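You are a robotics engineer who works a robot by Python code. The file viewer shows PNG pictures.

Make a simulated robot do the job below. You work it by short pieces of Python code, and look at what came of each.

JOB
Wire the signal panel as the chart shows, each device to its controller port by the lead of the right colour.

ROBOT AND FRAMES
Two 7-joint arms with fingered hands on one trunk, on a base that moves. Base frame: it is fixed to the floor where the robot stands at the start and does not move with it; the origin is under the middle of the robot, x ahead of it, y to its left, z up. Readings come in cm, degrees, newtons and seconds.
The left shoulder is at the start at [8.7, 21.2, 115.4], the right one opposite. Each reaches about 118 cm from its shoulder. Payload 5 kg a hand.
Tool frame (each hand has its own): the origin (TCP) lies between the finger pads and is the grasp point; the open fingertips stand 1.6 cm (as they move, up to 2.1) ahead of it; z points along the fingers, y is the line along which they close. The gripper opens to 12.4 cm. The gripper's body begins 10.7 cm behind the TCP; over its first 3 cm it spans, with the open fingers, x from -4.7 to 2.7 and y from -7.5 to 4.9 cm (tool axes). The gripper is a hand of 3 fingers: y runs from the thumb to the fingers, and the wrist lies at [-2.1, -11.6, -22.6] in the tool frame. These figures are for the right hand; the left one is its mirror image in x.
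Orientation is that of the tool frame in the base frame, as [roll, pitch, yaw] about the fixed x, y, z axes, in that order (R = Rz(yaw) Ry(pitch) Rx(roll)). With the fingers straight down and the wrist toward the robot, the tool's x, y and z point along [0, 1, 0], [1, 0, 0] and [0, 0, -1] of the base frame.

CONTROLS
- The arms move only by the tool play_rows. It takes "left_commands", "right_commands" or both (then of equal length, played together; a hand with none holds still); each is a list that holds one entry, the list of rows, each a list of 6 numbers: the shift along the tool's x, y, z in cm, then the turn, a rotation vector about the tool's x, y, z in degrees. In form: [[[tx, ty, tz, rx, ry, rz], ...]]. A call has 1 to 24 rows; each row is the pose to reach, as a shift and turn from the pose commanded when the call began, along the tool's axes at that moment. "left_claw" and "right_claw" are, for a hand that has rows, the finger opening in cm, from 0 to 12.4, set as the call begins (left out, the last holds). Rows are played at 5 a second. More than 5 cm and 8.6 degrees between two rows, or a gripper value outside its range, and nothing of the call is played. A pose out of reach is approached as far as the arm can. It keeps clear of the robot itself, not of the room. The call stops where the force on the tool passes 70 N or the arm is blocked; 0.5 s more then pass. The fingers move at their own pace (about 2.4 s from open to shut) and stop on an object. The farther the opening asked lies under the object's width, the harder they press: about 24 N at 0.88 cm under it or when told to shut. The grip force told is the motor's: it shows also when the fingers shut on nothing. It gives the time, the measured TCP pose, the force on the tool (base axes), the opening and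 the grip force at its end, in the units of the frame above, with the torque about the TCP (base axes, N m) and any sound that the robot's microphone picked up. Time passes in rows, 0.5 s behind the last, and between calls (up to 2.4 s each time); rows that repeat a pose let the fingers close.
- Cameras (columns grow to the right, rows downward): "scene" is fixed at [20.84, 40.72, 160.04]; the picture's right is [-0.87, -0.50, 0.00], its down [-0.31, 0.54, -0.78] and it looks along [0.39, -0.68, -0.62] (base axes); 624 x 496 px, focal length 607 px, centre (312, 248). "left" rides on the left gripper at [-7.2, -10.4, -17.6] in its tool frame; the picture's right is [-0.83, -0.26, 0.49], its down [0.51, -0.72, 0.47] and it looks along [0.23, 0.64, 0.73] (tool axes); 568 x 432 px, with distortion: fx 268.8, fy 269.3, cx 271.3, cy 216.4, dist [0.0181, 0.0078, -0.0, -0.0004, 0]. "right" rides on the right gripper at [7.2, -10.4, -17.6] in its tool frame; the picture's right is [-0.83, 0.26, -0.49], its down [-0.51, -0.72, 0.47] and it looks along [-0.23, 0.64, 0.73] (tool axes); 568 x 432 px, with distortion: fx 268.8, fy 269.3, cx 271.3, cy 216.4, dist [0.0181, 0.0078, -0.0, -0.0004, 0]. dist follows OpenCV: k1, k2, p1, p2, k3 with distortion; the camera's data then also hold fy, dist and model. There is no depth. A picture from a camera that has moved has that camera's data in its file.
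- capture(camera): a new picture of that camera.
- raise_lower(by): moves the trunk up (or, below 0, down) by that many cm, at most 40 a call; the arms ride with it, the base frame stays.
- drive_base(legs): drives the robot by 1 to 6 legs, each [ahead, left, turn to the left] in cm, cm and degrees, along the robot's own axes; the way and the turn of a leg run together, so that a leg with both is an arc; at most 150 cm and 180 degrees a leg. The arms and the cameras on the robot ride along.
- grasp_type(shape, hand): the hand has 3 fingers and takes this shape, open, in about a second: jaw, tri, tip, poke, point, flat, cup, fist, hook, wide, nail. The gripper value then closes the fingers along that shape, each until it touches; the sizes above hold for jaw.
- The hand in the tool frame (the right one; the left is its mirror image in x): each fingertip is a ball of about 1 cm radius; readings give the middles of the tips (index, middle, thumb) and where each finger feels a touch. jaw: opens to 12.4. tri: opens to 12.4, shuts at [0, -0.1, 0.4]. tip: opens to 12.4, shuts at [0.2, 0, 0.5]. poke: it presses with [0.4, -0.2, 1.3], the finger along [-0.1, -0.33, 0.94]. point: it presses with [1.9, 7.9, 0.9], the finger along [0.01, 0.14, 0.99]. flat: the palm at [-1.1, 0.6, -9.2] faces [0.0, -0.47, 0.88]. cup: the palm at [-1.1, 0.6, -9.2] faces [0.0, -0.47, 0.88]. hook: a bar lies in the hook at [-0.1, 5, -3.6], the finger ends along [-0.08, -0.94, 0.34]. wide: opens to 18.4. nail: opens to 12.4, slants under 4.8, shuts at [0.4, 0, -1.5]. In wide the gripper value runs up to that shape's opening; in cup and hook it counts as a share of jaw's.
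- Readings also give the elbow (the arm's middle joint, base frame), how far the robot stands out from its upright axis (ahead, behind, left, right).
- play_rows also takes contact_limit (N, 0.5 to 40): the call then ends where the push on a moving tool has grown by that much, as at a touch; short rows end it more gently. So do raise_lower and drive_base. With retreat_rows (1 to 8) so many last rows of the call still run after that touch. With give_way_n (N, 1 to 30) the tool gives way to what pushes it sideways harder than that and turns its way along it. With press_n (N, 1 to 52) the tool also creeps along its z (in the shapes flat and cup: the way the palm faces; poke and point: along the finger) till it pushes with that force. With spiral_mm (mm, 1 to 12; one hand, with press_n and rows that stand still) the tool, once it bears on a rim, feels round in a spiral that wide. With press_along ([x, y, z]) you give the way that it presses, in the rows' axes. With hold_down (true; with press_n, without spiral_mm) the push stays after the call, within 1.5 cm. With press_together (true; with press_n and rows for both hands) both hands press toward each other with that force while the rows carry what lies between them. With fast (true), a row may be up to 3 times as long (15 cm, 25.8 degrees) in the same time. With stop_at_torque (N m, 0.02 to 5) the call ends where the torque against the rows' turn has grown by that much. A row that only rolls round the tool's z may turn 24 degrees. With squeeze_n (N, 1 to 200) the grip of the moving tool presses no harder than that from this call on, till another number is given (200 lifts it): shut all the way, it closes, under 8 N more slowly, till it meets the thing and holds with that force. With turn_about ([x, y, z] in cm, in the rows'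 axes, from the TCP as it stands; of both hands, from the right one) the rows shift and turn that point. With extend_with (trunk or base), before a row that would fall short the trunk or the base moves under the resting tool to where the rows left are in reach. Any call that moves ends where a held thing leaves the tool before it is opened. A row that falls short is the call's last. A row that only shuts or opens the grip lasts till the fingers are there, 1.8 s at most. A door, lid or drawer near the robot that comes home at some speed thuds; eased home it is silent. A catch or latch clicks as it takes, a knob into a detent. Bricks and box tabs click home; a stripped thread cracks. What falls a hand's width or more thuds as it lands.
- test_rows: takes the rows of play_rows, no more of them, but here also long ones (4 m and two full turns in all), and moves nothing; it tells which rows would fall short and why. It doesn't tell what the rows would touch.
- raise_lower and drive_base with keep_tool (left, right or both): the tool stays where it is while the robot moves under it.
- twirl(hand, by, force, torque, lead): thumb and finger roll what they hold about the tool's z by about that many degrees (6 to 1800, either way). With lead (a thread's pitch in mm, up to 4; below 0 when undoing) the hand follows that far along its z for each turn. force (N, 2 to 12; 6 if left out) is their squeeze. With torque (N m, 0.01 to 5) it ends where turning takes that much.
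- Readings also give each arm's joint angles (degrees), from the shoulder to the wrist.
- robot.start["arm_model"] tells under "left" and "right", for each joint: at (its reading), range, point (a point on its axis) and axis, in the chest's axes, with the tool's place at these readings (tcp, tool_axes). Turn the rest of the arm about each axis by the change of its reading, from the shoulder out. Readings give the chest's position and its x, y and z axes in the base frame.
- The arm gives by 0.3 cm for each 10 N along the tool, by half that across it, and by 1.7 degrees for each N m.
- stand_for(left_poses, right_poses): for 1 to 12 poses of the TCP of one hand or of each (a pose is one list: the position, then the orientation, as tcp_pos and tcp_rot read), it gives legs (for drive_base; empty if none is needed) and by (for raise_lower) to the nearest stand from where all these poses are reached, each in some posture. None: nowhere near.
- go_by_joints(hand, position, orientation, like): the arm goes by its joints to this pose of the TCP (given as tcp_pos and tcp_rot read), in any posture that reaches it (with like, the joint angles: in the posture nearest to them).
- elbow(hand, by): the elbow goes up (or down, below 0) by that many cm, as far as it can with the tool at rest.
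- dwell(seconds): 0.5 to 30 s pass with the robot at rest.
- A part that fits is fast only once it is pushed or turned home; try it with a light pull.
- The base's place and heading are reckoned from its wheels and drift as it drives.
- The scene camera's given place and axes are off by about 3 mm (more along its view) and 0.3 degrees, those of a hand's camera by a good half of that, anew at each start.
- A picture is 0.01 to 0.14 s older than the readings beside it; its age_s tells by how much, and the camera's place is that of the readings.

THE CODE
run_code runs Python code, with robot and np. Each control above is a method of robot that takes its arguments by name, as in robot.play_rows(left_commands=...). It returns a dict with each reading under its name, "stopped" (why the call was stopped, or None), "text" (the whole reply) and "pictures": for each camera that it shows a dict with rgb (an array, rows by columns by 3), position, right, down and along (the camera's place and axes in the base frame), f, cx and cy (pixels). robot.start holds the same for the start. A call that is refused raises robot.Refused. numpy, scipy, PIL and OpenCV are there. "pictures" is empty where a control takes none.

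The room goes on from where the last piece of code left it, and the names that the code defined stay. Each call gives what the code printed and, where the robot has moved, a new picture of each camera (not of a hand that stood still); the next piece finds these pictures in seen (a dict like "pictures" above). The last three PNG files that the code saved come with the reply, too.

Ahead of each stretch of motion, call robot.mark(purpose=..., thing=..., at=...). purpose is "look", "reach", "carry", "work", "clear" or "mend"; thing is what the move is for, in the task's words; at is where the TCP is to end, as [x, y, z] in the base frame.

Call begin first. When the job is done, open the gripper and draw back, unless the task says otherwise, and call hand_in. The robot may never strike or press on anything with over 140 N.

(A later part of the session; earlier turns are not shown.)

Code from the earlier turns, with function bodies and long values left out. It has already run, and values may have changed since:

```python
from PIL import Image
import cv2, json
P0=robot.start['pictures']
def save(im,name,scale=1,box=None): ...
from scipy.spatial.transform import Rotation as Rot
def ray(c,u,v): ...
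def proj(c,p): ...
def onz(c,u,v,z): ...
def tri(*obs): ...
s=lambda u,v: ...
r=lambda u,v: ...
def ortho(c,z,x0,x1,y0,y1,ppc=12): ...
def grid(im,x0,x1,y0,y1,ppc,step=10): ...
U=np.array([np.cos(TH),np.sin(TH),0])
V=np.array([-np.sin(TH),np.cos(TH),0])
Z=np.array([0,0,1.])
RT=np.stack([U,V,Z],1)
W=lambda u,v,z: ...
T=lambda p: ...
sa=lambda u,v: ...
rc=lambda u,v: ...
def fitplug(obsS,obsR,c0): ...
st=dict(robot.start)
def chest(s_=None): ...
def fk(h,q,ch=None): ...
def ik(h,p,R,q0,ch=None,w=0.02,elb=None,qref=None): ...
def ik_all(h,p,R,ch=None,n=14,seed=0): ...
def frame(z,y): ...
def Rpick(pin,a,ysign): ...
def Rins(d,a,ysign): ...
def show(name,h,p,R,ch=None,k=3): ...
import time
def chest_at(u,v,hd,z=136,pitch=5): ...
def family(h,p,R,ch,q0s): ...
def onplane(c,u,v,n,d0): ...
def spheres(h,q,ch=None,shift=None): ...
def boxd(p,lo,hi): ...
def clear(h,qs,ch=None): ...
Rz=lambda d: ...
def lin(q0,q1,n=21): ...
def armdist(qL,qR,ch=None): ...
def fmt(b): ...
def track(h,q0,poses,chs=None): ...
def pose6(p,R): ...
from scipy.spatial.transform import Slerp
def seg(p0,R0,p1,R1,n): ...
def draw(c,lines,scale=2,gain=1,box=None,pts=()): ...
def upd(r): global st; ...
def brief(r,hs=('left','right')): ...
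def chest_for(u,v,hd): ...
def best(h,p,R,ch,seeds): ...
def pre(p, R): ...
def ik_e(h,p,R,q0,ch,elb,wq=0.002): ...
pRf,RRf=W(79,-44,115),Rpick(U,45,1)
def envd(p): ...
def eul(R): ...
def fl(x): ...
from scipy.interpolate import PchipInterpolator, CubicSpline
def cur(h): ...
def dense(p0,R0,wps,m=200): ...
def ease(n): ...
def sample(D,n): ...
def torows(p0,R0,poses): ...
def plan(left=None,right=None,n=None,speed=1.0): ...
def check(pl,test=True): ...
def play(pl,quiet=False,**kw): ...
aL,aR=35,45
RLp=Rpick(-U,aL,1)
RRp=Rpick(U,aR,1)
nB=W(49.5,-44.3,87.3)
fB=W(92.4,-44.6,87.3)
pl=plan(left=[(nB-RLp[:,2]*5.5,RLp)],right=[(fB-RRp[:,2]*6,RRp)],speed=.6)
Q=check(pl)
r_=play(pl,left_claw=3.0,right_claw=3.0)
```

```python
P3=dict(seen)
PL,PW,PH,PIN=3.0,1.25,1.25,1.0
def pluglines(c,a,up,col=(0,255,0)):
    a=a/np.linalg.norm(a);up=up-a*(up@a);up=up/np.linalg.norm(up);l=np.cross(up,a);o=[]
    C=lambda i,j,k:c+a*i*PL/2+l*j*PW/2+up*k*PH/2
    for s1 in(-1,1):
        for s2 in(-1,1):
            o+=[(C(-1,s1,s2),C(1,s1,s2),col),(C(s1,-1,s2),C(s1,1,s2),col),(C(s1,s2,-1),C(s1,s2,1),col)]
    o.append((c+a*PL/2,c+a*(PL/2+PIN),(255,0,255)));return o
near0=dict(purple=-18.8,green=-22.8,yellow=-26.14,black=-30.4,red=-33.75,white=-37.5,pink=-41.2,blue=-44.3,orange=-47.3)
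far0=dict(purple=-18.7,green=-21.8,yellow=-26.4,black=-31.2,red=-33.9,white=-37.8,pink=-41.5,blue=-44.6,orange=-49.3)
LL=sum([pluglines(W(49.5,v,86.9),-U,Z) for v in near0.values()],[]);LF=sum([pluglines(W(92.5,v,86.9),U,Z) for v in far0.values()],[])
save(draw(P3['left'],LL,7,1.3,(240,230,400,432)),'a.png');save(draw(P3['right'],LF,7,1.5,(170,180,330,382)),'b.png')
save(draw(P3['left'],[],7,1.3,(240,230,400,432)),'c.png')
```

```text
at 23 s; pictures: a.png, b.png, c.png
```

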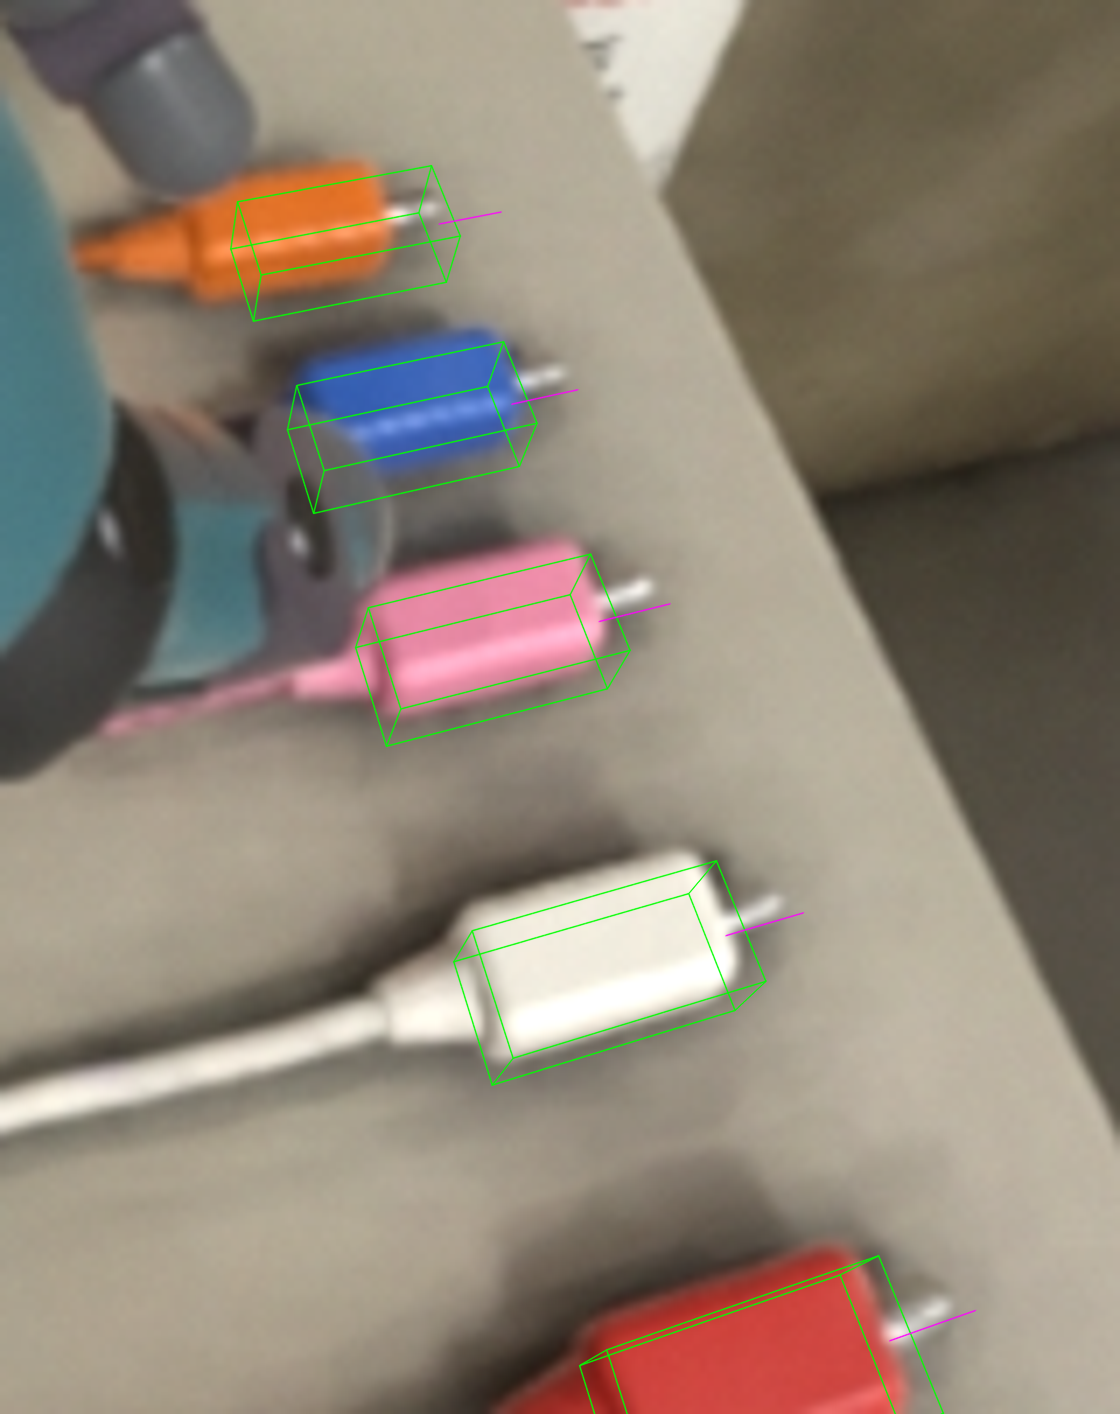

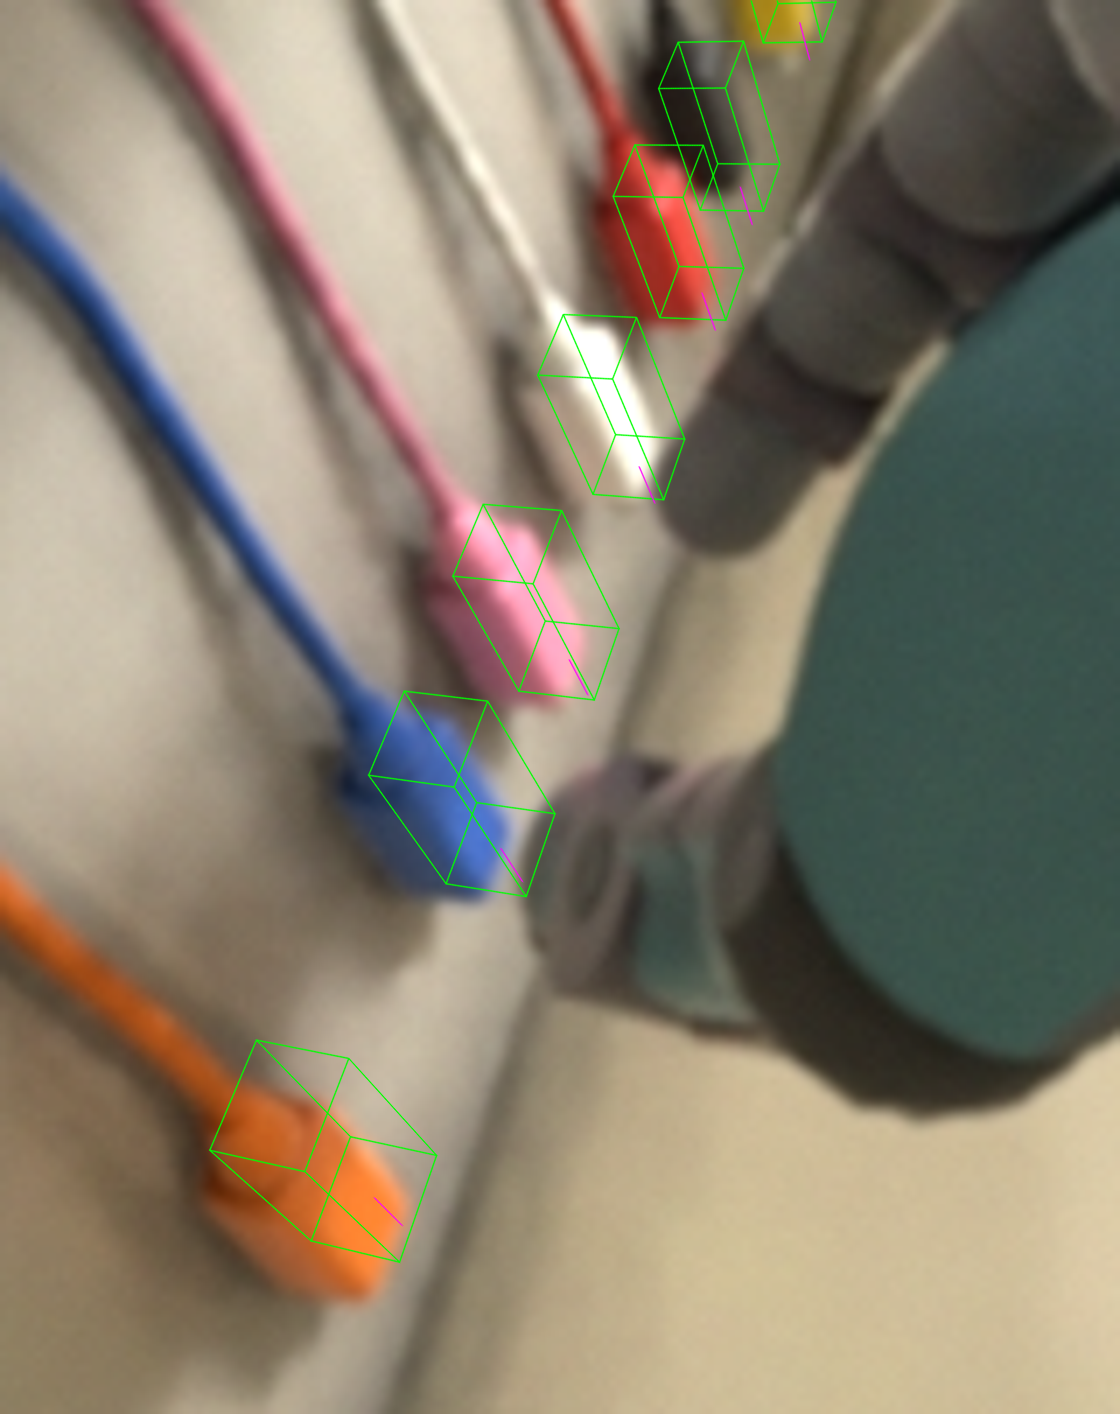

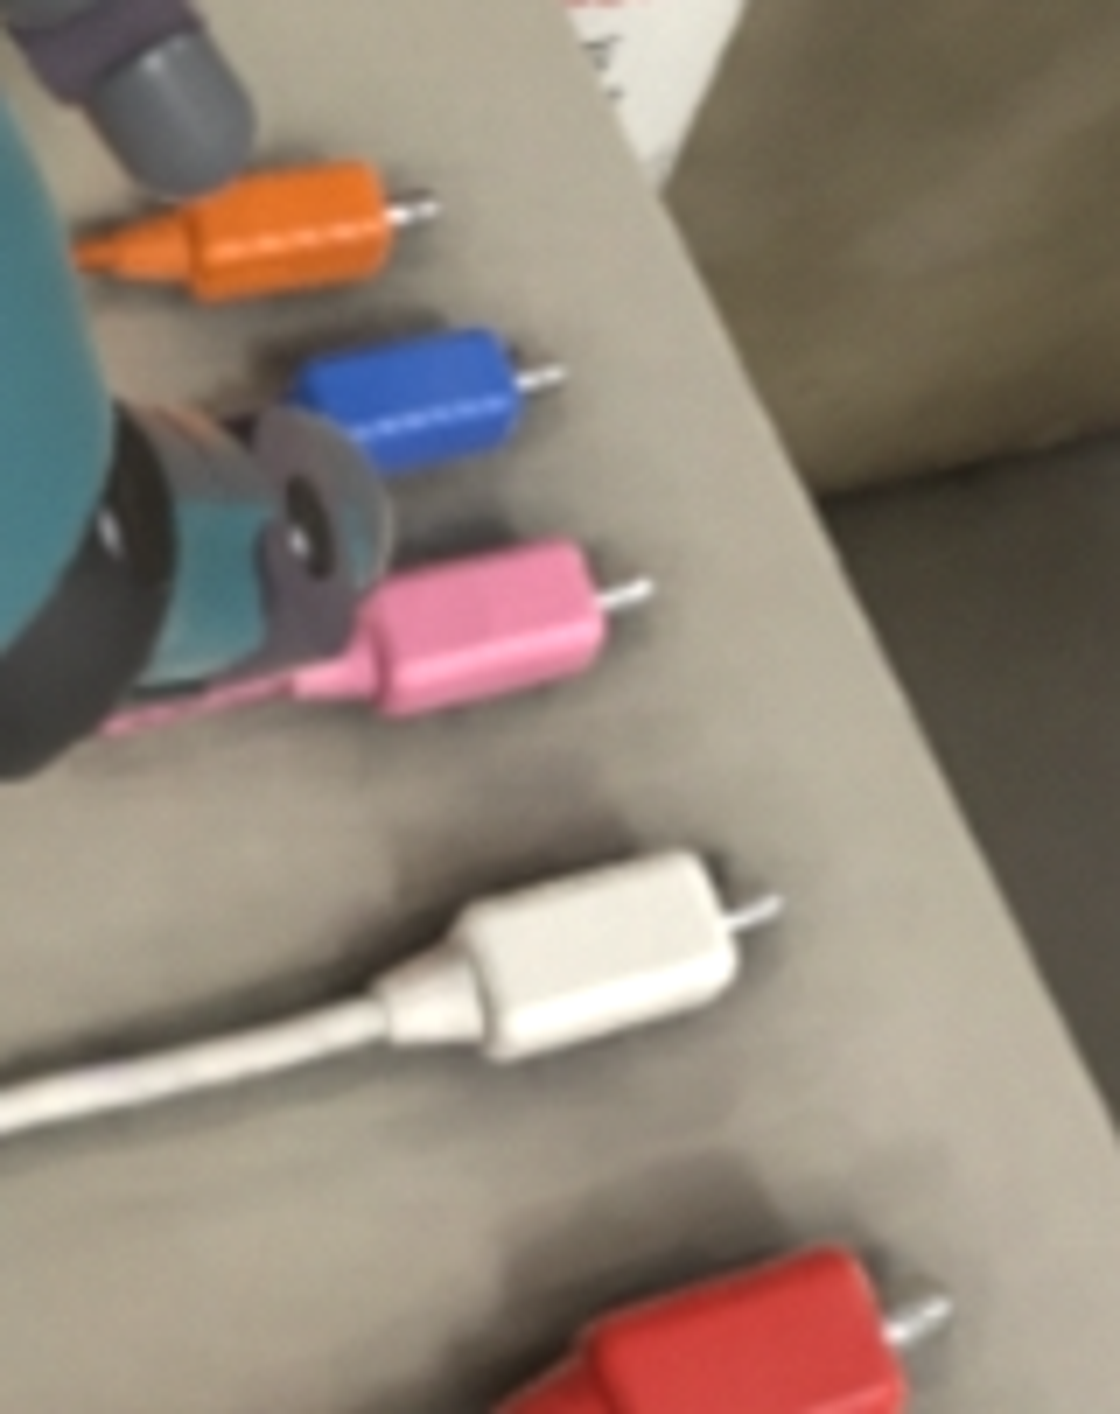

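```python
import os,glob
print(os.getcwd(),sorted(os.listdir('.')))
for h in('left','right'):
    p,R=cur(h);c=P3[h]
    print(h,(c['position']-p)@R,[proj(c,p+R@np.array(t)).round(1) for t in st[h+'_fingertips']])
print(r_['text'][-900:])
```

```text
/workdir/runs/start0 ['.link', '.mark', '.new', '.shown', 'a.png', 'b.png', 'c.png', 'l.png', 'now.json', 'o1.png', 'o2.png', 'o3.png', 'pics', 'printed.txt', 'r.png', 's.png']
left [ -7.16 -10.53 -17.55] [array([266.9, 246.8]), array([209.8, 257.5]), array([280.3, 301.7])]
right [  7.1  -10.44 -17.53] [array([274.6, 248.8]), array([331.6, 257.1]), array([258.7, 302.7])]
45, -5.71], [0.06, -2.54, 0.29]]
left_joint angles: [77.8, -2.2, -83.8, 59.9, 110.9, -59.8, -21.5]
left_elbow: [51.12, -2.5, 115.67]
right_tcp_pos: [76.81, -62.04, 91.57]
right_tcp_rot: [179.8, 45.0, 167.8]
right_wrist_force: [-0.1, 0.0, -0.8]
right_torque: [-0.02, 0.0, 0.01]
right_gripper_width: 2.74
right_finger_force: 0.1
right_shape: tip
right_fingertips: [[0.13, 2.35, 0.53], [-1.3, -0.43, -5.72], [0.06, -2.6, 0.46]]
right_joint angles: [62.2, 34.3, -38.7, 56.8, -82.6, 58.0, 57.2]
right_elbow: [18.3, -56.46, 110.93]
left joints allow a turn about the tool's z of: [40.0, -70.0]
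right joints allow a turn about the tool's z of: [20.0, -110.0]
trunk travel left (down, up): [-53.7, 2.7]
robot x, y, heading: [2.73, -0.22, -21.9]
stands out: [94.4, 26.0, 28.0, 56.9]
chest position: [3.35, -0.52, 135.93]
chest axes: [[0.9047, -0.3636, -0.222], [0.3729, 0.9279, 0.0], [0.206, -0.0828, 0.9751]]
at 23 s; pictures: none, as the robot has not moved
```

```python
fs=sorted(glob.glob('pics/*'));print(fs)
I=Image.open([f for f in fs if 'right' in f][-2]);print(I.info)
```

```text
['pics/000_left.json', 'pics/000_left.png', 'pics/000_right.json', 'pics/000_right.png', 'pics/000_scene.json', 'pics/000_scene.png', 'pics/001_left.json', 'pics/001_left.png', 'pics/001_right.json', 'pics/001_right.png', 'pics/001_scene.json', 'pics/001_scene.png', 'pics/003_left.json', 'pics/003_left.png', 'pics/003_right.json', 'pics/003_right.png', 'pics/003_scene.json', 'pics/003_scene.png', 'pics/005_left.json', 'pics/005_left.png', 'pics/005_right.json', 'pics/005_right.png', 'pics/005_scene.json', 'pics/005_scene.png', 'pics/008_left.json', 'pics/008_left.png', 'pics/008_right.json', 'pics/008_right.png', 'pics/008_scene.json', 'pics/008_scene.png', 'pics/011_left.json', 'pics/011_left.png', 'pics/011_right.json', 'pics/011_right.png', 'pics/011_scene.json', 'pics/011_scene.png', 'pics/014_left.json', 'pics/014_left.png', 'pics/014_right.json', 'pics/014_right.png', 'pics/014_scene.json', 'pics/014_scene.png', 'pics/016_left.json', 'pics/016_left.png', 'pics/016_right.json', 'pics/016_right.png', 'pics/016_scene.json', 'pics/016_scene.png', 'pics/019_left.json', 'pics/019_left.png', 'pics/019_right.json', 'pics/019_right.png', 'pics/019_scene.json', 'pics/019_scene.png', 'pics/021_left.json', 'pics/021_left.png', 'pics/021_right.json', 'pics/021_right.png', 'pics/021_scene.json',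 'pics/021_scene.png']
Traceback (most recent call last):
  File "code26", line 3, in <module>
    I=Image.open([f for f in fs if 'right' in f][-2]);print(I.info)
PIL.UnidentifiedImageError: cannot identify image file 'pics/021_right.json'
at 23 s; pictures: none, as the robot has not moved
```

```python
def load(n,cam):
    d=json.load(open('pics/%03d_%s.json'%(n,cam)));d={k:(np.array(v) if isinstance(v,list) else v) for k,v in d.items()}
    d['rgb']=np.array(Image.open('pics/%03d_%s.png'%(n,cam)).convert('RGB'));return d
for n in(0,1,3,5,8,11,14,16,19,21):
    d=load(n,'right');print(n,d.get('position'),d['rgb'].shape)
print({k:v for k,v in d.items() if k!='rgb'})
```

```text
0 [ 29.4  -54.21 133.96] (432, 568, 3)
1 [ 29.4  -54.21 133.96] (432, 568, 3)
3 [ 29.4  -54.21 133.96] (432, 568, 3)
5 [ 29.4  -54.21 133.96] (432, 568, 3)
8 [ 29.59 -49.27 152.82] (432, 568, 3)
11 [ 29.34 -49.15 152.88] (432, 568, 3)
14 [ 67.01 -38.25 122.5 ] (432, 568, 3)
16 [ 48.68 -65.51 122.55] (432, 568, 3)
19 [ 48.73 -65.38 122.52] (432, 568, 3)
21 [ 57.59 -68.63  98.92] (432, 568, 3)
{'position': array([ 57.59, -68.63,  98.92]), 'right': array([0.29, 0.21, 0.94]), 'down': array([ 0.52, -0.85,  0.03]), 'along': array([ 0.8 ,  0.48, -0.35]), 'f': 268.8, 'cx': 271.3, 'cy': 216.4, 'fy': 269.3, 'dist': array([ 0.02,  0.01, -0.  , -0.  ,  0.  ]), 'model': 'radial', 'age_s': 0.093}
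at 23 s; pictures: none, as the robot has not moved
```

```python
from scipy.ndimage import map_coordinates, gaussian_filter
from scipy.spatial import ConvexHull
def patch(c,ctr,e1,e2,half=1.7,ppc=20):
    g=np.arange(-half,half+1e-6,1/ppc);A,B=np.meshgrid(g,g,indexing='ij')
    uv=proj(c,ctr+A[...,None]*e1+B[...,None]*e2).astype(np.float32)
    return cv2.remap(np.asarray(c['rgb']),uv[...,0],uv[...,1],cv2.INTER_CUBIC),A,B
def findsock(c,p,rad=0.9):
    uv=proj(c,p);H_,W_=c['rgb'].shape[:2]
    if (p-c['position'])@c['along']<3 or not(6<uv[0]<W_-6 and 6<uv[1]<H_-6):return None
    im,A,B=patch(c,p,U,V,2.2);g=im.astype(float).mean(2)
    rr=np.hypot(*np.meshgrid(*[np.arange(-18,19)/20]*2));tm=gaussian_filter((rr>0.33)*1.0,2.5)
    mk=(rr<0.85).astype(np.float32)
    sc=cv2.matchTemplate(g.astype(np.float32),tm.astype(np.float32),cv2.TM_CCOEFF_NORMED,mask=mk);sc=np.nan_to_num(sc,nan=-1,posinf=-1,neginf=-1)
    a=A[18:-18,18:-18];b=B[18:-18,18:-18];sc2=np.where(np.hypot(a,b)<rad,sc,-1)
    i,j=np.unravel_index(sc2.argmax(),sc.shape)
    par=lambda l,m,r_:0.5*(l-r_)/(l-2*m+r_-1e-9)
    q=p+U*(a[i,j]+par(*sc[i-1:i+2,j])/20)+V*(b[i,j]+par(*sc[i,j-1:j+2])/20)
    return proj(c,q),sc[i,j],q,im
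socks=np.array([W(u,18.16-3.79*k,90) for u in(65.53,53.06) for k in range(9)])
VIEWS={(0,'scene'):'A',(0,'right'):'A',(8,'right'):'B',(8,'left'):'B',(14,'right'):'B',(14,'left'):'B',(16,'right'):'C',(16,'left'):'C',(21,'right'):'C',(21,'left'):'C'}
PIC={k:load(*k) for k in VIEWS}
rowsI=[]
for k,c in PIC.items():
    o=[findsock(c,p) for p in socks]
    if any(x is not None for x in o):
        print(k,[(i,round(float(x[1]),2),*T(x[2]-socks[i])[:2].round(2).tolist()) for i,x in enumerate(o) if x is not None and x[1]>.75])
        rowsI.append(np.hstack([x[3] if x is not None else np.zeros((89,89,3),np.uint8) for x in o]))
save(np.vstack(rowsI),'a.png',1)
```

```text
(0, 'scene') [(0, 0.96, -0.03, -0.02), (1, 0.96, -0.03, -0.02), (2, 0.97, -0.02, -0.01), (3, 0.97, -0.01, -0.01), (4, 0.98, -0.01, -0.01), (5, 0.97, -0.0, -0.02), (6, 0.98, -0.0, -0.02), (7, 0.97, 0.0, -0.03), (8, 0.98, 0.0, -0.03), (9, 0.94, 0.02, 0.01), (10, 0.94, 0.02, 0.02), (11, 0.94, 0.02, 0.02), (12, 0.94, 0.02, 0.02), (13, 0.95, 0.03, 0.02), (14, 0.96, 0.03, 0.01), (15, 0.95, 0.02, 0.02), (16, 0.97, 0.03, 0.01), (17, 0.96, 0.03, 0.0)]
(0, 'right') [(6, 0.98, 0.27, 0.0), (7, 0.98, 0.25, 0.03), (8, 0.98, 0.2, 0.01)]
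(8, 'right') [(3, 0.95, 0.37, 0.2), (4, 0.97, 0.33, 0.18), (5, 0.97, 0.3, 0.18), (6, 0.97, 0.27, 0.19), (7, 0.97, 0.24, 0.19), (8, 0.97, 0.19, 0.17), (17, 0.99, 0.2, 0.27)]
(14, 'right') [(0, 0.97, 0.15, 0.18), (1, 0.98, 0.14, 0.18), (2, 0.93, 0.12, 0.19), (3, 0.9, 0.13, 0.18), (4, 0.9, 0.09, 0.17), (5, 0.84, -0.01, 0.16)]
(14, 'left') [(5, 0.91, 0.42, -0.2), (6, 0.98, 0.38, -0.14), (7, 0.99, 0.38, -0.15), (8, 0.99, 0.35, -0.2), (15, 0.98, 0.32, -0.02), (16, 0.99, 0.29, -0.06)]
(16, 'right') [(4, 0.83, 0.2, 0.07), (5, 0.88, 0.17, 0.07), (6, 0.91, 0.15, 0.05), (7, 0.93, 0.11, 0.05), (8, 0.95, 0.09, 0.02)]
at 23 s; pictures: a.png
```

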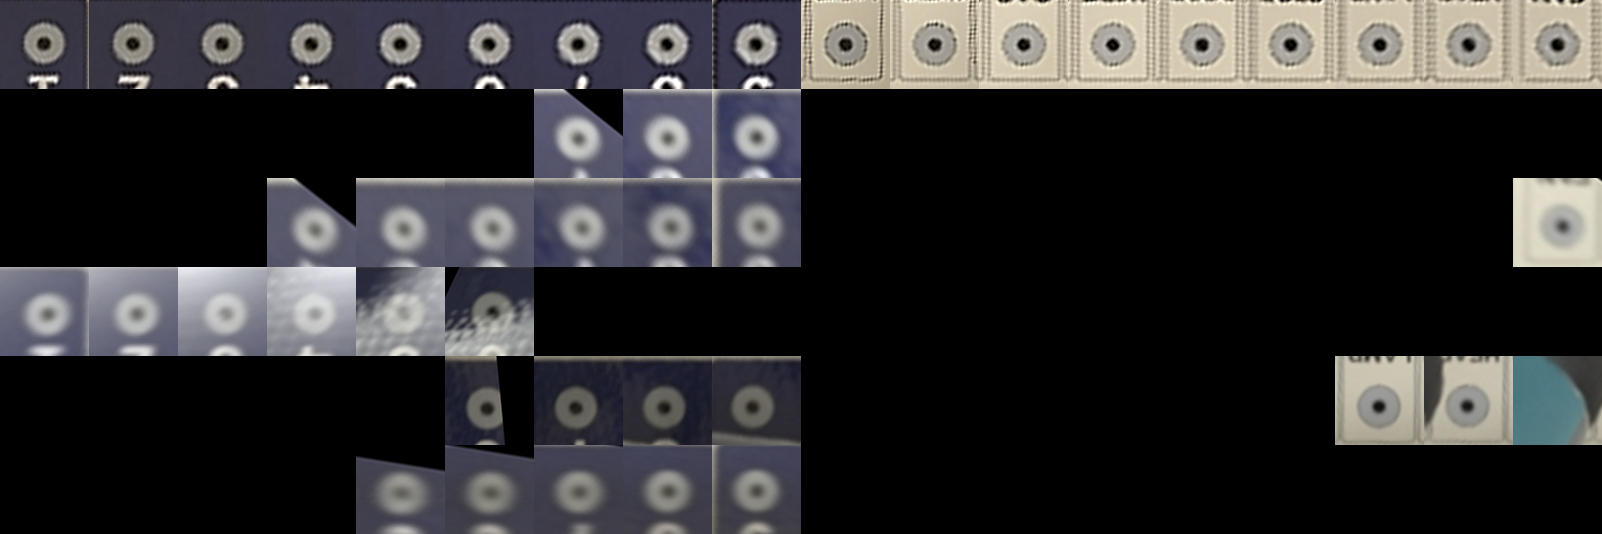

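```python
DIM=dict(L=2.9,W=1.3,H=1.3,r=.2,BL=1.4,PIN=.85)
_d=np.array([[i,j,k] for i in(-1,0,1) for j in(-1,0,1) for k in(-1,0,1) if(i,j,k)!=(0,0,0)],float);_d/=np.linalg.norm(_d,axis=1)[:,None]
_c=np.array([[i,j,k] for i in(-1,1) for j in(-1,1) for k in(-1,1)],float)
_cc=np.array([(c_,d_) for c_ in _c for d_ in _d if (c_*d_>=0).all()])
_an=np.linspace(0,2*np.pi,16,endpoint=False)
def parts(D=None):
    D=D or DIM
    body=_cc[:,0]*(np.array([D['L'],D['W'],D['H']])/2-D['r'])+_cc[:,1]*D['r']
    ring=lambda x,r_:np.stack([np.full(16,x),r_*np.cos(_an),r_*np.sin(_an)],1)
    return [body,np.vstack([ring(-D['L']/2,.5),ring(-D['L']/2-D['BL'],.29)]),np.vstack([ring(D['L']/2,.16),ring(D['L']/2+D['PIN'],.14)])]
def pframe(a,up):
    a=a/np.linalg.norm(a);up=up-a*(up@a);up=up/np.linalg.norm(up);return np.stack([a,np.cross(up,a),up],1)
COL=dict(purple=(120,50,170),green=(40,140,70),yellow=(220,190,40),red=(200,40,40),pink=(230,130,170),blue=(40,80,190),orange=(230,110,40))
def plugness(c,name):
    im=np.asarray(c['rgb']).astype(float)
    if name=='white':return im.mean(2)*.6
    if name=='black':return -im.mean(2)*.8
    bg=np.array([1,.95,.85]);bg/=np.linalg.norm(bg);d=np.array(COL[name],float);d-=bg*(d@bg);d/=np.linalg.norm(d)
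    return im@d
def edges(c,name,ctr,F,rng=3,mask=None,thr=6):
    H_,W_=c['rgb'].shape[:2]
    if (ctr-c['position'])@c['along']<5:return []
    al=plugness(c,name);hs=[]
    for P in parts():
        uv=proj(c,ctr+P@F.T);hs.append(uv[ConvexHull(uv).vertices].astype(np.float32))
    axd=proj(c,ctr+F[:,0])-proj(c,ctr);axd/=np.linalg.norm(axd)
    out=[];ss=np.arange(-rng-1,rng+1.01,.25)
    for pi in(0,1):
        h=hs[pi];e=np.roll(h,-1,0)-h;l=np.linalg.norm(e,axis=1);cs=np.r_[0,np.cumsum(l)]
        for s_ in np.arange(0,cs[-1],1.3):
            i=np.searchsorted(cs,s_,side='right')-1;x=h[i]+e[i]*(s_-cs[i])/l[i];n=np.array([e[i][1],-e[i][0]])/l[i]
            if n@(x-h.mean(0))<0:n=-n
            if not(4<x[0]<W_-5 and 4<x[1]<H_-5):continue
            if any(cv2.pointPolygonTest(hs[o],(float(x[0]),float(x[1])),True)>-1.2 for o in range(3) if o!=pi):continue
            if pi==1 and abs(n@axd)>.45:continue
            if mask is not None and mask[int(x[1]),int(x[0])]:continue
            pr=map_coordinates(al,(x[1]+n[1]*ss,x[0]+n[0]*ss),order=1,mode='nearest');pr=gaussian_filter(pr,2);g=-(pr[8:]-pr[:-8])/2
            j=int(np.argmax(g*np.exp(-(ss[4:-4]/(rng*1.5))**2)))
            while 0<j<len(g)-1 and max(g[j-1],g[j+1])>g[j]: j+=1 if g[j+1]>g[j-1] else -1
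            if g[j]<thr or j in(0,len(g)-1):continue
            off=ss[4+j]+.25*.5*(g[j-1]-g[j+1])/(g[j-1]-2*g[j]+g[j+1]-1e-9)
            out.append((pi,*(x+n*off),*n))
    return np.array(out)
def edgeres(c,E,ctr,F,D=None,bias=0):
    Ps=parts(D);r=np.zeros(len(E))
    for pi in(0,1):
        m=E[:,0]==pi
        if m.any():
            uv=proj(c,ctr+Ps[pi]@F.T);r[m]=(E[m,1:3]*E[m,3:5]).sum(1)-(E[m,3:5]@uv.T).max(1)-bias
    return r
def corr(c,x,base=None):
    d=dict(c);M=np.stack([c['right'],c['down'],c['along']],1);M=Rot.from_matrix(M).as_matrix()
    p=c['position']+M@x[:3];M=M@Rot.from_rotvec(np.radians(x[3:6])).as_matrix()
    if base is not None:
        Rb=Rz(base[2]);p=Rb@p+[base[0],base[1],0];M=Rb@M
    d['position']=p;d['right'],d['down'],d['along']=M.T;return d
def pmask(polys):
    m=np.zeros((432,568),np.uint8)
    for p in polys:cv2.fillPoly(m,[np.array(p,np.int32)],1)
    return m>0
MK={(21,'left'):pmask([[(0,130),(215,130),(282,240),(275,262),(255,268),(258,284),(290,284),(300,300),(293,322),(240,345),(0,420)]]),
    (21,'right'):pmask([[(330,130),(568,130),(568,432),(310,345),(243,322),(241,297),(280,283),(260,258),(266,235)]]),
    (14,'left'):pmask([[(0,130),(215,130),(268,205),(250,225),(235,230),(275,300),(322,380),(295,400),(0,420)]])}
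MK[(16,'left')]=MK[(14,'left')]
names=list(near0)
X=dict(cam={k:np.zeros(6) for k in('scene','left','right')},base={'A':np.zeros(3),'B':np.zeros(3)},panel=np.array([65.7,18.2,90,0,3.79,12.47]),
  plug={**{(n,'n'):np.array([49.7,near0[n]-.1,0.]) for n in names},**{(n,'f'):np.array([92.5,far0[n]-.1,0.]) for n in names}},pz=np.array([86.75]),dim=np.array([2.9,1.3,1.3,0,0,0]),view={k:np.zeros(6) for k in VIEWS})
X['plug'][('orange','n')][0]=50.3
def sockpos(i,X_=None):
    u,v,z,yaw,pt,dr=(X_ or X)['panel'];return W(u,v,z)+Rz(yaw)@(-U*dr*(i//9)-V*pt*(i%9))
def plugpose(k,X_=None):
    X_=X_ or X;u,v,yaw=X_['plug'][k];return W(u,v,X_['pz'][0]),pframe(Rz(yaw)@(U if k[1]=='f' else -U),Z)
def viewcam(k,X_=None):
    X_=X_ or X
    return corr(PIC[k],X_['cam'][k[1]]+X_['view'][k],None if k[1]=='scene' or VIEWS[k]=='C' else X_['base'][VIEWS[k]])
SO={k:[(i,x[0]) for i,x in enumerate([findsock(PIC[k],p) for p in socks]) if x is not None and x[1]>.92] for k in VIEWS}
def outline(c,ctr,F,col=(0,255,0)):
    o=[]
    for P in parts():
        Pw=ctr+P@F.T
        if (ctr-c['position'])@c['along']<5:return []
        v=ConvexHull(proj(c,Pw)).vertices;o+=[(Pw[a],Pw[b],col) for a,b in zip(v,np.roll(v,1))]
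    return o
t=time.time()
ED={k:{pk:edges(viewcam(k),pk[0],*plugpose(pk),rng=3,mask=MK.get(k)) for pk in X['plug']} for k in VIEWS}
print(time.time()-t)
for k in VIEWS:print(k,{a[0][:3]+a[1]:len(b) for a,b in ED[k].items() if len(b)})
```

```text
10.703926086425781
(0, 'scene') {'purn': 39, 'gren': 39, 'yeln': 39, 'blan': 36, 'redn': 36, 'whin': 35, 'pinn': 35, 'blun': 35, 'oran': 33, 'yelf': 20, 'blaf': 25, 'redf': 25, 'whif': 25, 'pinf': 23, 'bluf': 24, 'oraf': 24}
(0, 'right') {'purn': 3, 'gren': 37, 'yeln': 60, 'blan': 40, 'redn': 55, 'whin': 53, 'pinn': 53, 'blun': 52, 'oran': 49, 'purf': 18, 'gref': 18, 'yelf': 17, 'blaf': 13, 'redf': 17, 'whif': 14, 'pinf': 16, 'bluf': 14, 'oraf': 15}
(8, 'right') {'purn': 41, 'gren': 41, 'yeln': 43, 'blan': 30, 'redn': 39, 'whin': 38, 'pinn': 38, 'blun': 38, 'oran': 35, 'purf': 15, 'gref': 11, 'yelf': 14, 'blaf': 12, 'redf': 12, 'whif': 13, 'pinf': 12, 'bluf': 13, 'oraf': 14}
(8, 'left') {}
(14, 'right') {}
(14, 'left') {'gren': 19, 'yeln': 37, 'blan': 36, 'redn': 36, 'whin': 25, 'pinn': 27, 'blun': 30, 'oran': 28}
(16, 'right') {'purf': 23, 'gref': 20, 'yelf': 32, 'blaf': 25, 'redf': 35, 'whif': 38, 'pinf': 38, 'bluf': 41, 'oraf': 46}
(16, 'left') {'yeln': 24}
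(21, 'right') {'purf': 29, 'gref': 20, 'yelf': 44, 'blaf': 42, 'redf': 48, 'whif': 34, 'pinf': 35, 'bluf': 32, 'oraf': 28}
(21, 'left') {'redn': 42, 'whin': 85, 'pinn': 58, 'blun': 35, 'oran': 42}
at 23 s; pictures: none, as the robot has not moved
```

```python
import copy
def slots(X_):
    o=[]
    for k,v in X_.items():
        if isinstance(v,dict):o+=[((k,a),b) for a,b in v.items()]
        else:o.append(((k,),v))
    return o
def unpack(x,X0):
    X_=copy.deepcopy(X0);i=0
    for k,v in slots(X_):v[:]=x[i:i+len(v)];i+=len(v)
    return X_
# index fingertip ball seen in the hand cameras: (view, tool point, pixel)
FT=[('left',np.array([-0.17,2.5,0.49]),np.array([240+180.5/7-.5,230+120.5/7-.5])),('right',np.array([0.13,2.35,0.53]),np.array([170+724.5/7-.5,180+492.5/7-.5]))]
def nomcam(h):
    sg=1 if h=='right' else -1
    return dict(position=np.array([7.2*sg,-10.4,-17.6]),right=None)
SKIP={((0,'scene'),('yellow','f')),((0,'right'),('purple','n')),((14,'left'),('green','n'))}
def ba(X0,nfev=8):
    def blocks(X_):
        D=dict(DIM,L=X_['dim'][0],W=X_['dim'][1],H=X_['dim'][2]);B=[]
        for k in VIEWS:
            c=viewcam(k,X_);dep0=[('cam',k[1]),('view',k)]+([('base',VIEWS[k])] if k[1]!='scene' and VIEWS[k]!='C' else [])
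            if SO[k]:B.append((np.concatenate([(proj(c,sockpos(i,X_))-uv)/.25 for i,uv in SO[k]]),dep0+[('panel',)]))
            for pk,E in ED.get(k,{}).items():
                if len(E)>=10 and (k,pk) not in SKIP:
                    B.append((edgeres(c,E,*plugpose(pk,X_),D,X_['dim'][3+['scene','left','right'].index(k[1])])/(1.2 if pk[0] in('black','white') else .7),dep0+[('plug',pk),('pz',),('dim',)]))
            B.append((X_['view'][k]/(np.r_[[.06]*3,[.08]*3] if k[1]!='scene' else 1e-3),[('view',k)]))
        for h in X_['cam']:B.append((X_['cam'][h]/(np.r_[[.2]*3,[.2]*3] if h!='scene' else np.r_[.3,.3,.6,[.3]*3]),[('cam',h)]))
        for b in X_['base']:B.append((X_['base'][b]/[.4,.4,.4],[('base',b)]))
        B.append(((X_['base']['A']-X_['base']['B'])/[.2,.2,.3],[('base','A'),('base','B')]))
        for pk in X_['plug']:B.append((X_['plug'][pk][2:]/6,[('plug',pk)]))
        B.append((X_['dim'][3:]/.3,[('dim',)]))
        return B
    idx={};i=0
    for k,v in slots(X0):idx[k]=np.arange(i,i+len(v));i+=len(v)
    B=blocks(X0);Sp=np.zeros((sum(len(b[0]) for b in B),i),bool);j=0
    for r,dep in B:
        for d in dep:Sp[j:j+len(r),idx[d]]=True
        j+=len(r)
    x=np.concatenate([v for k,v in slots(X0)]);f=lambda x:np.concatenate([b[0] for b in blocks(unpack(x,X0))])
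    groups=[]
    for col in range(i):
        for g in groups:
            if not(g[1]&Sp[:,col]).any():g[0].append(col);g[1]|=Sp[:,col];break
        else:groups.append([[col],Sp[:,col].copy()])
    for it in range(nfev):
        r=f(x);J=np.zeros(Sp.shape)
        for g,_ in groups:
            x2=x.copy();x2[g]+=1e-3;d=(f(x2)-r)/1e-3
            for col in g:J[Sp[:,col],col]=d[Sp[:,col]]
        w=1/(1+(r/1.5)**2);w[Sp.sum(1)<=6]=1
        A=J.T@(J*w[:,None])+1e-3*np.eye(i);x=x-np.linalg.solve(A,J.T@(w*r))
    sd=unpack(np.sqrt(np.diag(np.linalg.inv(A))),X0)
    print('med',np.median(np.abs(r)));return unpack(x,X0),sd
t=time.time()
X,SD=ba(X,4);DIM.update(L=X['dim'][0],W=X['dim'][1],H=X['dim'][2])
ED={k:{pk:edges(viewcam(k),pk[0],*plugpose(pk),rng=2,mask=MK.get(k)) for pk in X['plug']} for k in VIEWS}
X,SD=ba(X,3);DIM.update(L=X['dim'][0],W=X['dim'][1],H=X['dim'][2]);print(time.time()-t)
for k in('cam','base','panel','pz','dim'):print(k,X[k],'\n   sd',SD[k])
for k in X['plug']:print(k,X['plug'][k],SD['plug'][k])
def ov(k,box,scale=7,gain=1.3):
    c=viewcam(k);return draw(c,sum([outline(c,*plugpose(pk)) for pk in X['plug']],[]),scale,gain,box)
save(np.hstack([ov((21,'left'),(240,230,400,432),5),ov((21,'right'),(170,180,330,382),5,1.5)]),'a.png')
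for h,tp,uv in FT:
    p,R=cur(h);print(h,proj(corr(P3[h],X['cam'][h]),p+R@tp),uv)
```

```text
med 0.26051386246044267
med 0.22172046605615378
16.189594268798828
cam {'scene': array([-0.01, -0.2 , -0.14, -0.14,  0.02,  0.2 ]), 'left': array([-0.01,  0.15,  0.12, -0.17, -0.01, -0.23]), 'right': array([ 0.01, -0.09, -0.14, -0.05,  0.04, -0.35])} 
   sd {'scene': array([0.2 , 0.15, 0.2 , 0.05, 0.1 , 0.08]), 'left': array([0.11, 0.13, 0.09, 0.1 , 0.13, 0.12]), 'right': array([0.12, 0.1 , 0.13, 0.1 , 0.08, 0.09])}
base {'A': array([-0.09, -0.22, -0.03]), 'B': array([-0.06, -0.14, -0.06])} 
   sd {'A': array([0.13, 0.14, 0.11]), 'B': array([0.1 , 0.12, 0.09])}
panel [65.76 18.1  89.81 -0.28  3.8  12.49] 
   sd [0.12 0.12 0.14 0.12 0.01 0.03]
pz [86.57] 
   sd [0.14]
dim [ 2.79  1.31  1.29 -0.07  0.02 -0.06] 
   sd [0.03 0.01 0.02 0.05 0.06 0.04]
('purple', 'n') [ 49.58 -18.63  -0.44] [0.1  0.09 0.73]
('green', 'n') [ 49.1  -22.88   0.08] [0.1  0.09 0.54]
('yellow', 'n') [ 49.53 -26.28  -0.24] [0.09 0.09 0.42]
('black', 'n') [ 49.11 -30.71  -1.75] [0.1  0.09 0.84]
('red', 'n') [ 49.5  -33.87  -0.65] [0.1  0.09 0.38]
('white', 'n') [ 49.47 -37.68  -0.33] [0.1  0.09 0.39]
('pink', 'n') [ 49.45 -41.51  -0.84] [0.1  0.09 0.36]
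('blue', 'n') [ 49.39 -44.62  -0.44] [0.1  0.09 0.44]
('orange', 'n') [ 50.24 -47.71  -1.44] [0.1  0.09 0.43]
('purple', 'f') [ 92.56 -18.91   0.99] [0.13 0.12 1.19]
('green', 'f') [ 92.05 -21.98   0.9 ] [0.13 0.11 1.18]
('yellow', 'f') [ 92.56 -26.45   0.66] [0.12 0.11 0.86]
('black', 'f') [ 92.12 -31.18   1.34] [0.13 0.12 1.43]
('red', 'f') [ 92.5  -34.07  -0.41] [0.11 0.11 0.64]
('white', 'f') [ 92.56 -37.86  -0.26] [0.13 0.11 1.  ]
('pink', 'f') [ 92.52 -41.69  -0.44] [0.12 0.11 0.53]
('blue', 'f') [ 92.41 -44.8    0.49] [0.12 0.11 0.47]
('orange', 'f') [ 93.2  -49.58  -2.1 ] [0.13 0.11 0.35]
left [266.89 244.41] [265.29 246.71]
right [274.06 249.36] [273.   249.86]
at 23 s; pictures: a.png
```

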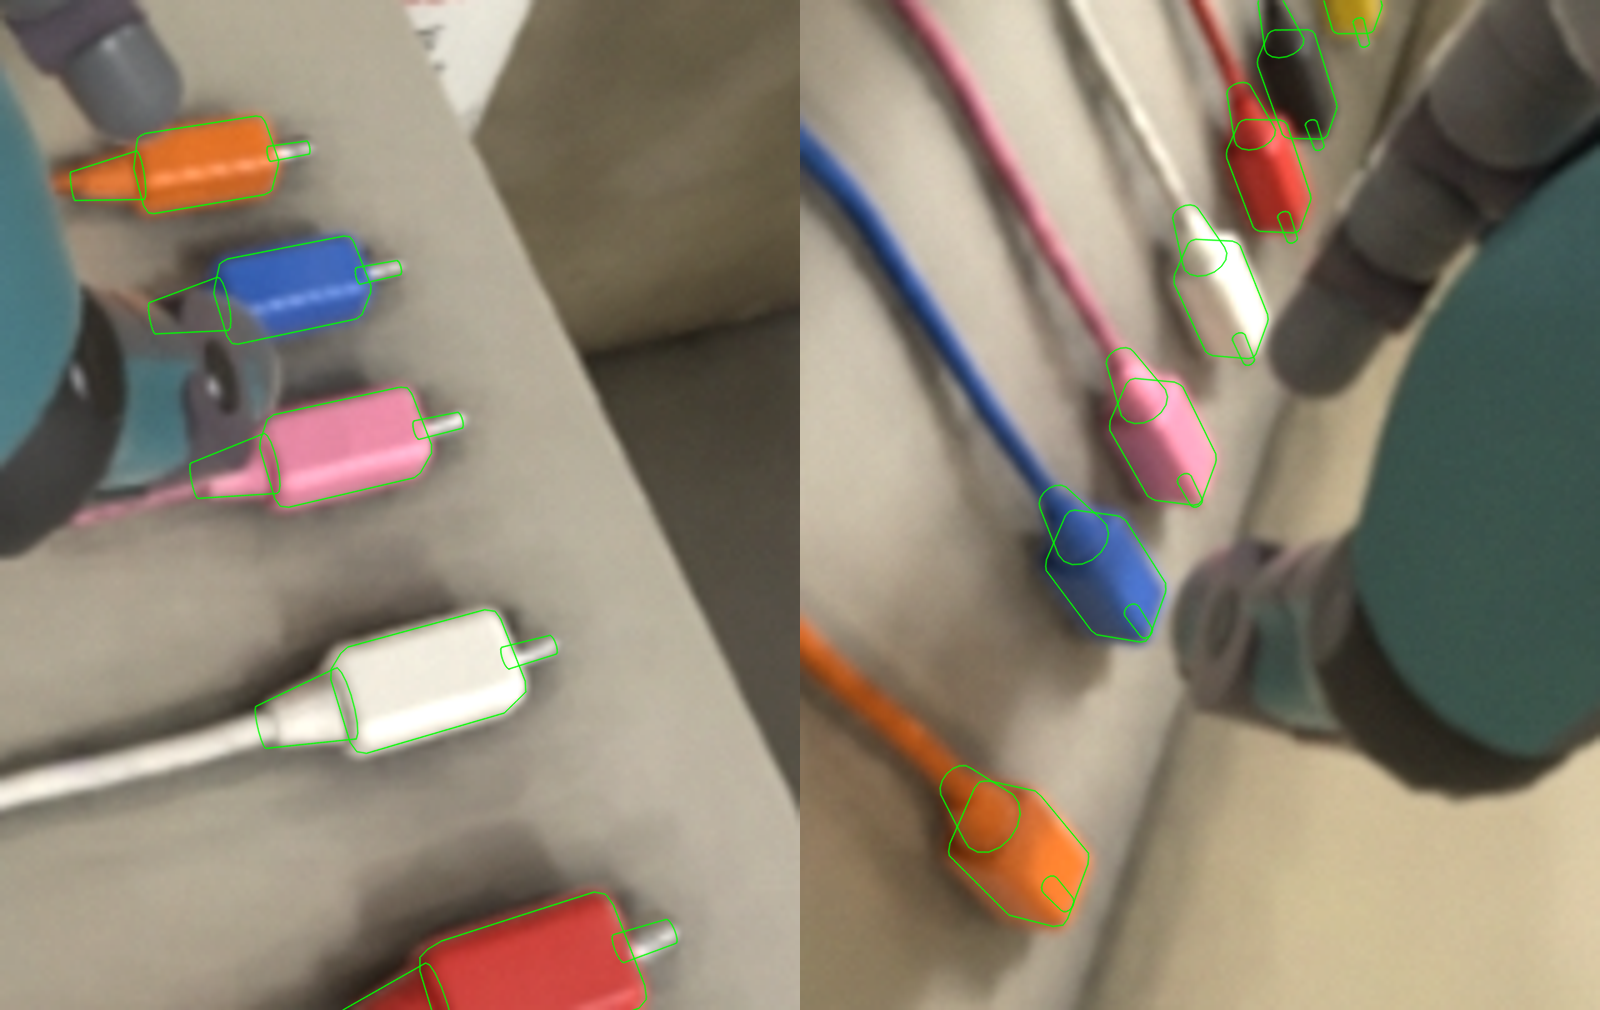

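```python
_M=Rot.from_matrix(np.array([[-0.8300,-0.5072,-0.2321],[0.2616,-0.7216,0.6410],[-0.4926,0.4712,0.7316]])).as_matrix()
def toolcam(h,rgb=None,X_=None):
    M=_M.copy();p=np.array([7.2,-10.4,-17.6])
    if h=='left':
        p=p*[-1,1,1];M=np.diag([-1,1,1])@M@np.diag([-1,1,1])
    c=dict(P0[h]);c.update(position=p,right=M[:,0],down=M[:,1],along=M[:,2],rgb=rgb)
    return corr(c,(X_ or X)['cam'][h])
def worldcam(h,rgb,pose=None):
    c=toolcam(h,rgb);p,R=pose or cur(h)
    for k in('right','down','along'):c[k]=R@c[k]
    c['position']=p+R@c['position'];return c
import inspect
EXTRA=[lambda X_,h=h,tp=tp,uv=uv:((proj(toolcam(h,None,X_),tp)-uv)/1.0,[('cam',h)]) for h,tp,uv in FT]
def ba(X0,nfev=4):
    def blocks(X_):
        D=dict(DIM,L=X_['dim'][0],W=X_['dim'][1],H=X_['dim'][2]);B=[]
        for k in VIEWS:
            c=viewcam(k,X_);dep0=[('cam',k[1]),('view',k)]+([('base',VIEWS[k])] if k[1]!='scene' and VIEWS[k]!='C' else [])
            if SO[k]:B.append((np.concatenate([(proj(c,sockpos(i,X_))-uv)/.25 for i,uv in SO[k]]),dep0+[('panel',)]))
            for pk,E in ED.get(k,{}).items():
                if len(E)>=10 and (k,pk) not in SKIP:
                    B.append((edgeres(c,E,*plugpose(pk,X_),D,X_['dim'][3+['scene','left','right'].index(k[1])])/(1.2 if pk[0] in('black','white') else .7),dep0+[('plug',pk),('pz',),('dim',)]))
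            B.append((X_['view'][k]/(np.r_[[.06]*3,[.08]*3] if k[1]!='scene' else 1e-3),[('view',k)]))
        for h in X_['cam']:B.append((X_['cam'][h]/(np.r_[[.2]*3,[.2]*3] if h!='scene' else np.r_[.3,.3,.6,[.3]*3]),[('cam',h)]))
        for b in X_['base']:B.append((X_['base'][b]/[.4,.4,.4],[('base',b)]))
        B.append(((X_['base']['A']-X_['base']['B'])/[.2,.2,.3],[('base','A'),('base','B')]))
        for pk in X_['plug']:B.append((X_['plug'][pk][2:]/6,[('plug',pk)]))
        B.append((X_['dim'][3:]/.3,[('dim',)]))
        return B+[e(X_) for e in EXTRA]
    idx={};i=0
    for k,v in slots(X0):idx[k]=np.arange(i,i+len(v));i+=len(v)
    B=blocks(X0);Sp=np.zeros((sum(len(b[0]) for b in B),i),bool);j=0
    for r,dep in B:
        for d in dep:Sp[j:j+len(r),idx[d]]=True
        j+=len(r)
    x=np.concatenate([v for k,v in slots(X0)]);f=lambda x:np.concatenate([b[0] for b in blocks(unpack(x,X0))])
    groups=[]
    for col in range(i):
        for g in groups:
            if not(g[1]&Sp[:,col]).any():g[0].append(col);g[1]|=Sp[:,col];break
        else:groups.append([[col],Sp[:,col].copy()])
    for it in range(nfev):
        r=f(x);J=np.zeros(Sp.shape)
        for g,_ in groups:
            x2=x.copy();x2[g]+=1e-3;d=(f(x2)-r)/1e-3
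            for col in g:J[Sp[:,col],col]=d[Sp[:,col]]
        w=1/(1+(r/1.5)**2);w[Sp.sum(1)<=12]=1
        A=J.T@(J*w[:,None])+1e-3*np.eye(i);x=x-np.linalg.solve(A,J.T@(w*r))
    sd=unpack(np.sqrt(np.diag(np.linalg.inv(A))),X0)
    print('med',np.median(np.abs(r)));return unpack(x,X0),sd
for h in('left','right'):
    p,R=cur(h);c=P3[h];print(h,np.array([c[k]@R for k in('right','down','along')]).round(3).tolist(),[toolcam(h)[k].round(3).tolist() for k in('right','down','along')])
X,SD=ba(X,3)
for k in('cam','panel','pz'):print(k,X[k],'\n   sd',SD[k])
print(X['plug'][('blue','n')],X['plug'][('blue','f')],SD['plug'][('blue','n')],[e(X)[0] for e in EXTRA],X['view'][(21,'left')],X['view'][(21,'right')])
```

```text
left [[-0.83, -0.265, 0.492], [0.508, -0.722, 0.469], [0.23, 0.639, 0.734]] [[-0.832, -0.259, 0.491], [0.503, -0.725, 0.471], [0.234, 0.639, 0.733]]
right [[-0.83, 0.264, -0.491], [-0.507, -0.723, 0.469], [-0.231, 0.639, 0.734]] [[-0.827, 0.266, -0.496], [-0.512, -0.72, 0.468], [-0.233, 0.641, 0.732]]
med 0.22645200351514166
cam {'scene': array([-0.02, -0.24, -0.28, -0.13,  0.06,  0.26]), 'left': array([ 0.13,  0.1 ,  0.09, -0.16, -0.02, -0.15]), 'right': array([ 0.06, -0.04, -0.24, -0.05,  0.04, -0.31])} 
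   sd {'scene': array([0.19, 0.12, 0.18, 0.05, 0.1 , 0.08]), 'left': array([0.09, 0.08, 0.08, 0.1 , 0.13, 0.12]), 'right': array([0.08, 0.08, 0.1 , 0.1 , 0.08, 0.08])}
panel [65.76 18.11 89.87 -0.35  3.8  12.51] 
   sd [0.11 0.11 0.09 0.11 0.01 0.03]
pz [86.62] 
   sd [0.09]
[ 49.29 -44.63  -0.58] [ 92.36 -44.88   0.29] [0.08 0.07 0.44] [array([1.09, 0.23]), array([0.38, 0.64])] [-0.04 -0.05  0.    0.04 -0.02  0.02] [ 0.   -0.06  0.    0.06 -0.02 -0.02]
at 23 s; pictures: none, as the robot has not moved
```

```python
def meas(h): return np.array(st[h+'_tcp_pos'],float),Rot.from_euler('xyz',st[h+'_tcp_rot'],degrees=True).as_matrix()
EST={h:meas(h) for h in('left','right')}
def cur(h): return EST[h]
def blend(h,pose,g):
    p,R=pose;pm,Rm=meas(h);rv=Rot.from_matrix(Rm@R.T).as_rotvec()
    EST[h]=(p+g*(pm-p),Rot.from_rotvec(g*rv).as_matrix()@R);return T(pm-p),T(np.degrees(rv))
def play(pl,quiet=False,g=.45,**kw):
    n=len(next(iter(pl.values())));k=int(np.ceil(n/24));m=int(np.ceil(n/k))
    ref={h:cur(h) for h in pl}
    for i in range(0,n,m):
        a={h+'_commands':[torows(*ref[h],pl[h][i:i+m])] for h in pl}
        r=upd(robot.play_rows(**a,**kw))
        ref={h:pl[h][min(i+m,n)-1] for h in pl}
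        if r['stopped']:break
    d={h:blend(h,ref[h],1 if r['stopped'] or 'press_n' in kw else g) for h in pl}
    if not quiet:
        print('stop:',r['stopped'],'t',r['time_s'])
        for h in pl: print(' ',h[0],'tcp',T(r[h+'_tcp_pos']),'d',d[h][0],d[h][1].round(1),'F',T(r[h+'_wrist_force']).round(1),'w',r[h+'_gripper_width'],'gf',r[h+'_finger_force'],'q',np.round(r[h+'_joint angles']).astype(int).tolist(),'elb',T(r[h+'_elbow']).round(0))
        ex=[l for l in r['text'].split('\n') if not any(l.startswith(x) for x in('time_s','left_tcp','right_tcp','left_wrist','right_wrist','left_torque','right_torque','left_gripper','right_gripper','left_finger_f','right_finger_f','left_shape','right_shape','left_fingertips','right_fingertips','left_joint','right_joint','left_elbow','right_elbow','left joints','right joints','trunk travel','robot x','stands out','chest'))]
        if ex:print('  ',ex)
    return r
PINCH={'left':np.array([-.05,-.02,.42]),'right':np.array([.1,-.1,.5])}
ZT=85.97
def pickpose(h,k,back=.3,dz=0,dv=0,a=None):
    c,F=plugpose(k);R=Rpick(F[:,0],a or (aL if h=='left' else aR),1)
    p=c-F[:,0]*back+V*dv;p[2]=ZT+.97+dz
    return p-R@PINCH[h],R
robot.mark(purpose='reach',thing='blue lead',at=fl(pickpose('left',('blue','n'))[0]))
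pl=plan(left=[pickpose('left',('blue','n'),dz=1.4)],right=[pickpose('right',('blue','f'),dz=1.4,dv=-.1)],n=5)
r_=play(pl,left_claw=1.4,right_claw=1.7);print(st['left_fingertips'],st['right_fingertips'])
def handov(h,plugs,box=None,scale=7,gain=1.4,pts=(),rgb=None,lines=()):
    c=worldcam(h,robot.capture(camera=h)['pictures'][h]['rgb'] if rgb is None else rgb);p,R=cur(h)
    box=box or (220,220,330,330)
    return draw(c,sum([outline(c,*x) for x in plugs],[])+list(lines),scale,gain,box,[(p+R@np.array(t),(255,0,0)) for t in st[h+'_fingertips'][::2]]+list(pts))
save(np.hstack([handov('left',[plugpose((n,'n')) for n in names]),handov('right',[plugpose((n,'f')) for n in names])]),'a.png')
```

```text
stop: None t 24.8
  l tcp [ 49.88 -44.67  88.61] d [ 0.   -0.01 -0.05] [-0.1  0.1 -0.3] F [ 0.1 -0.1  0. ] w 1.21 gf 0.1 q [75, -3, -85, 60, 109, -58, -22] elb [ 49.   8. 114.]
  r tcp [ 91.75 -44.77  88.85] d [-0.02  0.11  0.09] [ 0.1  0.  -0.1] F [ 0.3 -0.5 -0.9] w 1.6 gf 0.0 q [67, 28, -39, 42, -82, 59, 48] elb [ 34. -47. 112.]
[[-0.15, 1.62, 0.5], [1.35, -0.45, -5.71], [-0.01, -1.89, 0.39]] [[0.17, 1.88, 0.52], [-1.3, -0.43, -5.72], [0.06, -1.89, 0.3]]
at 25 s; pictures: scene, right, left, a.png
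```

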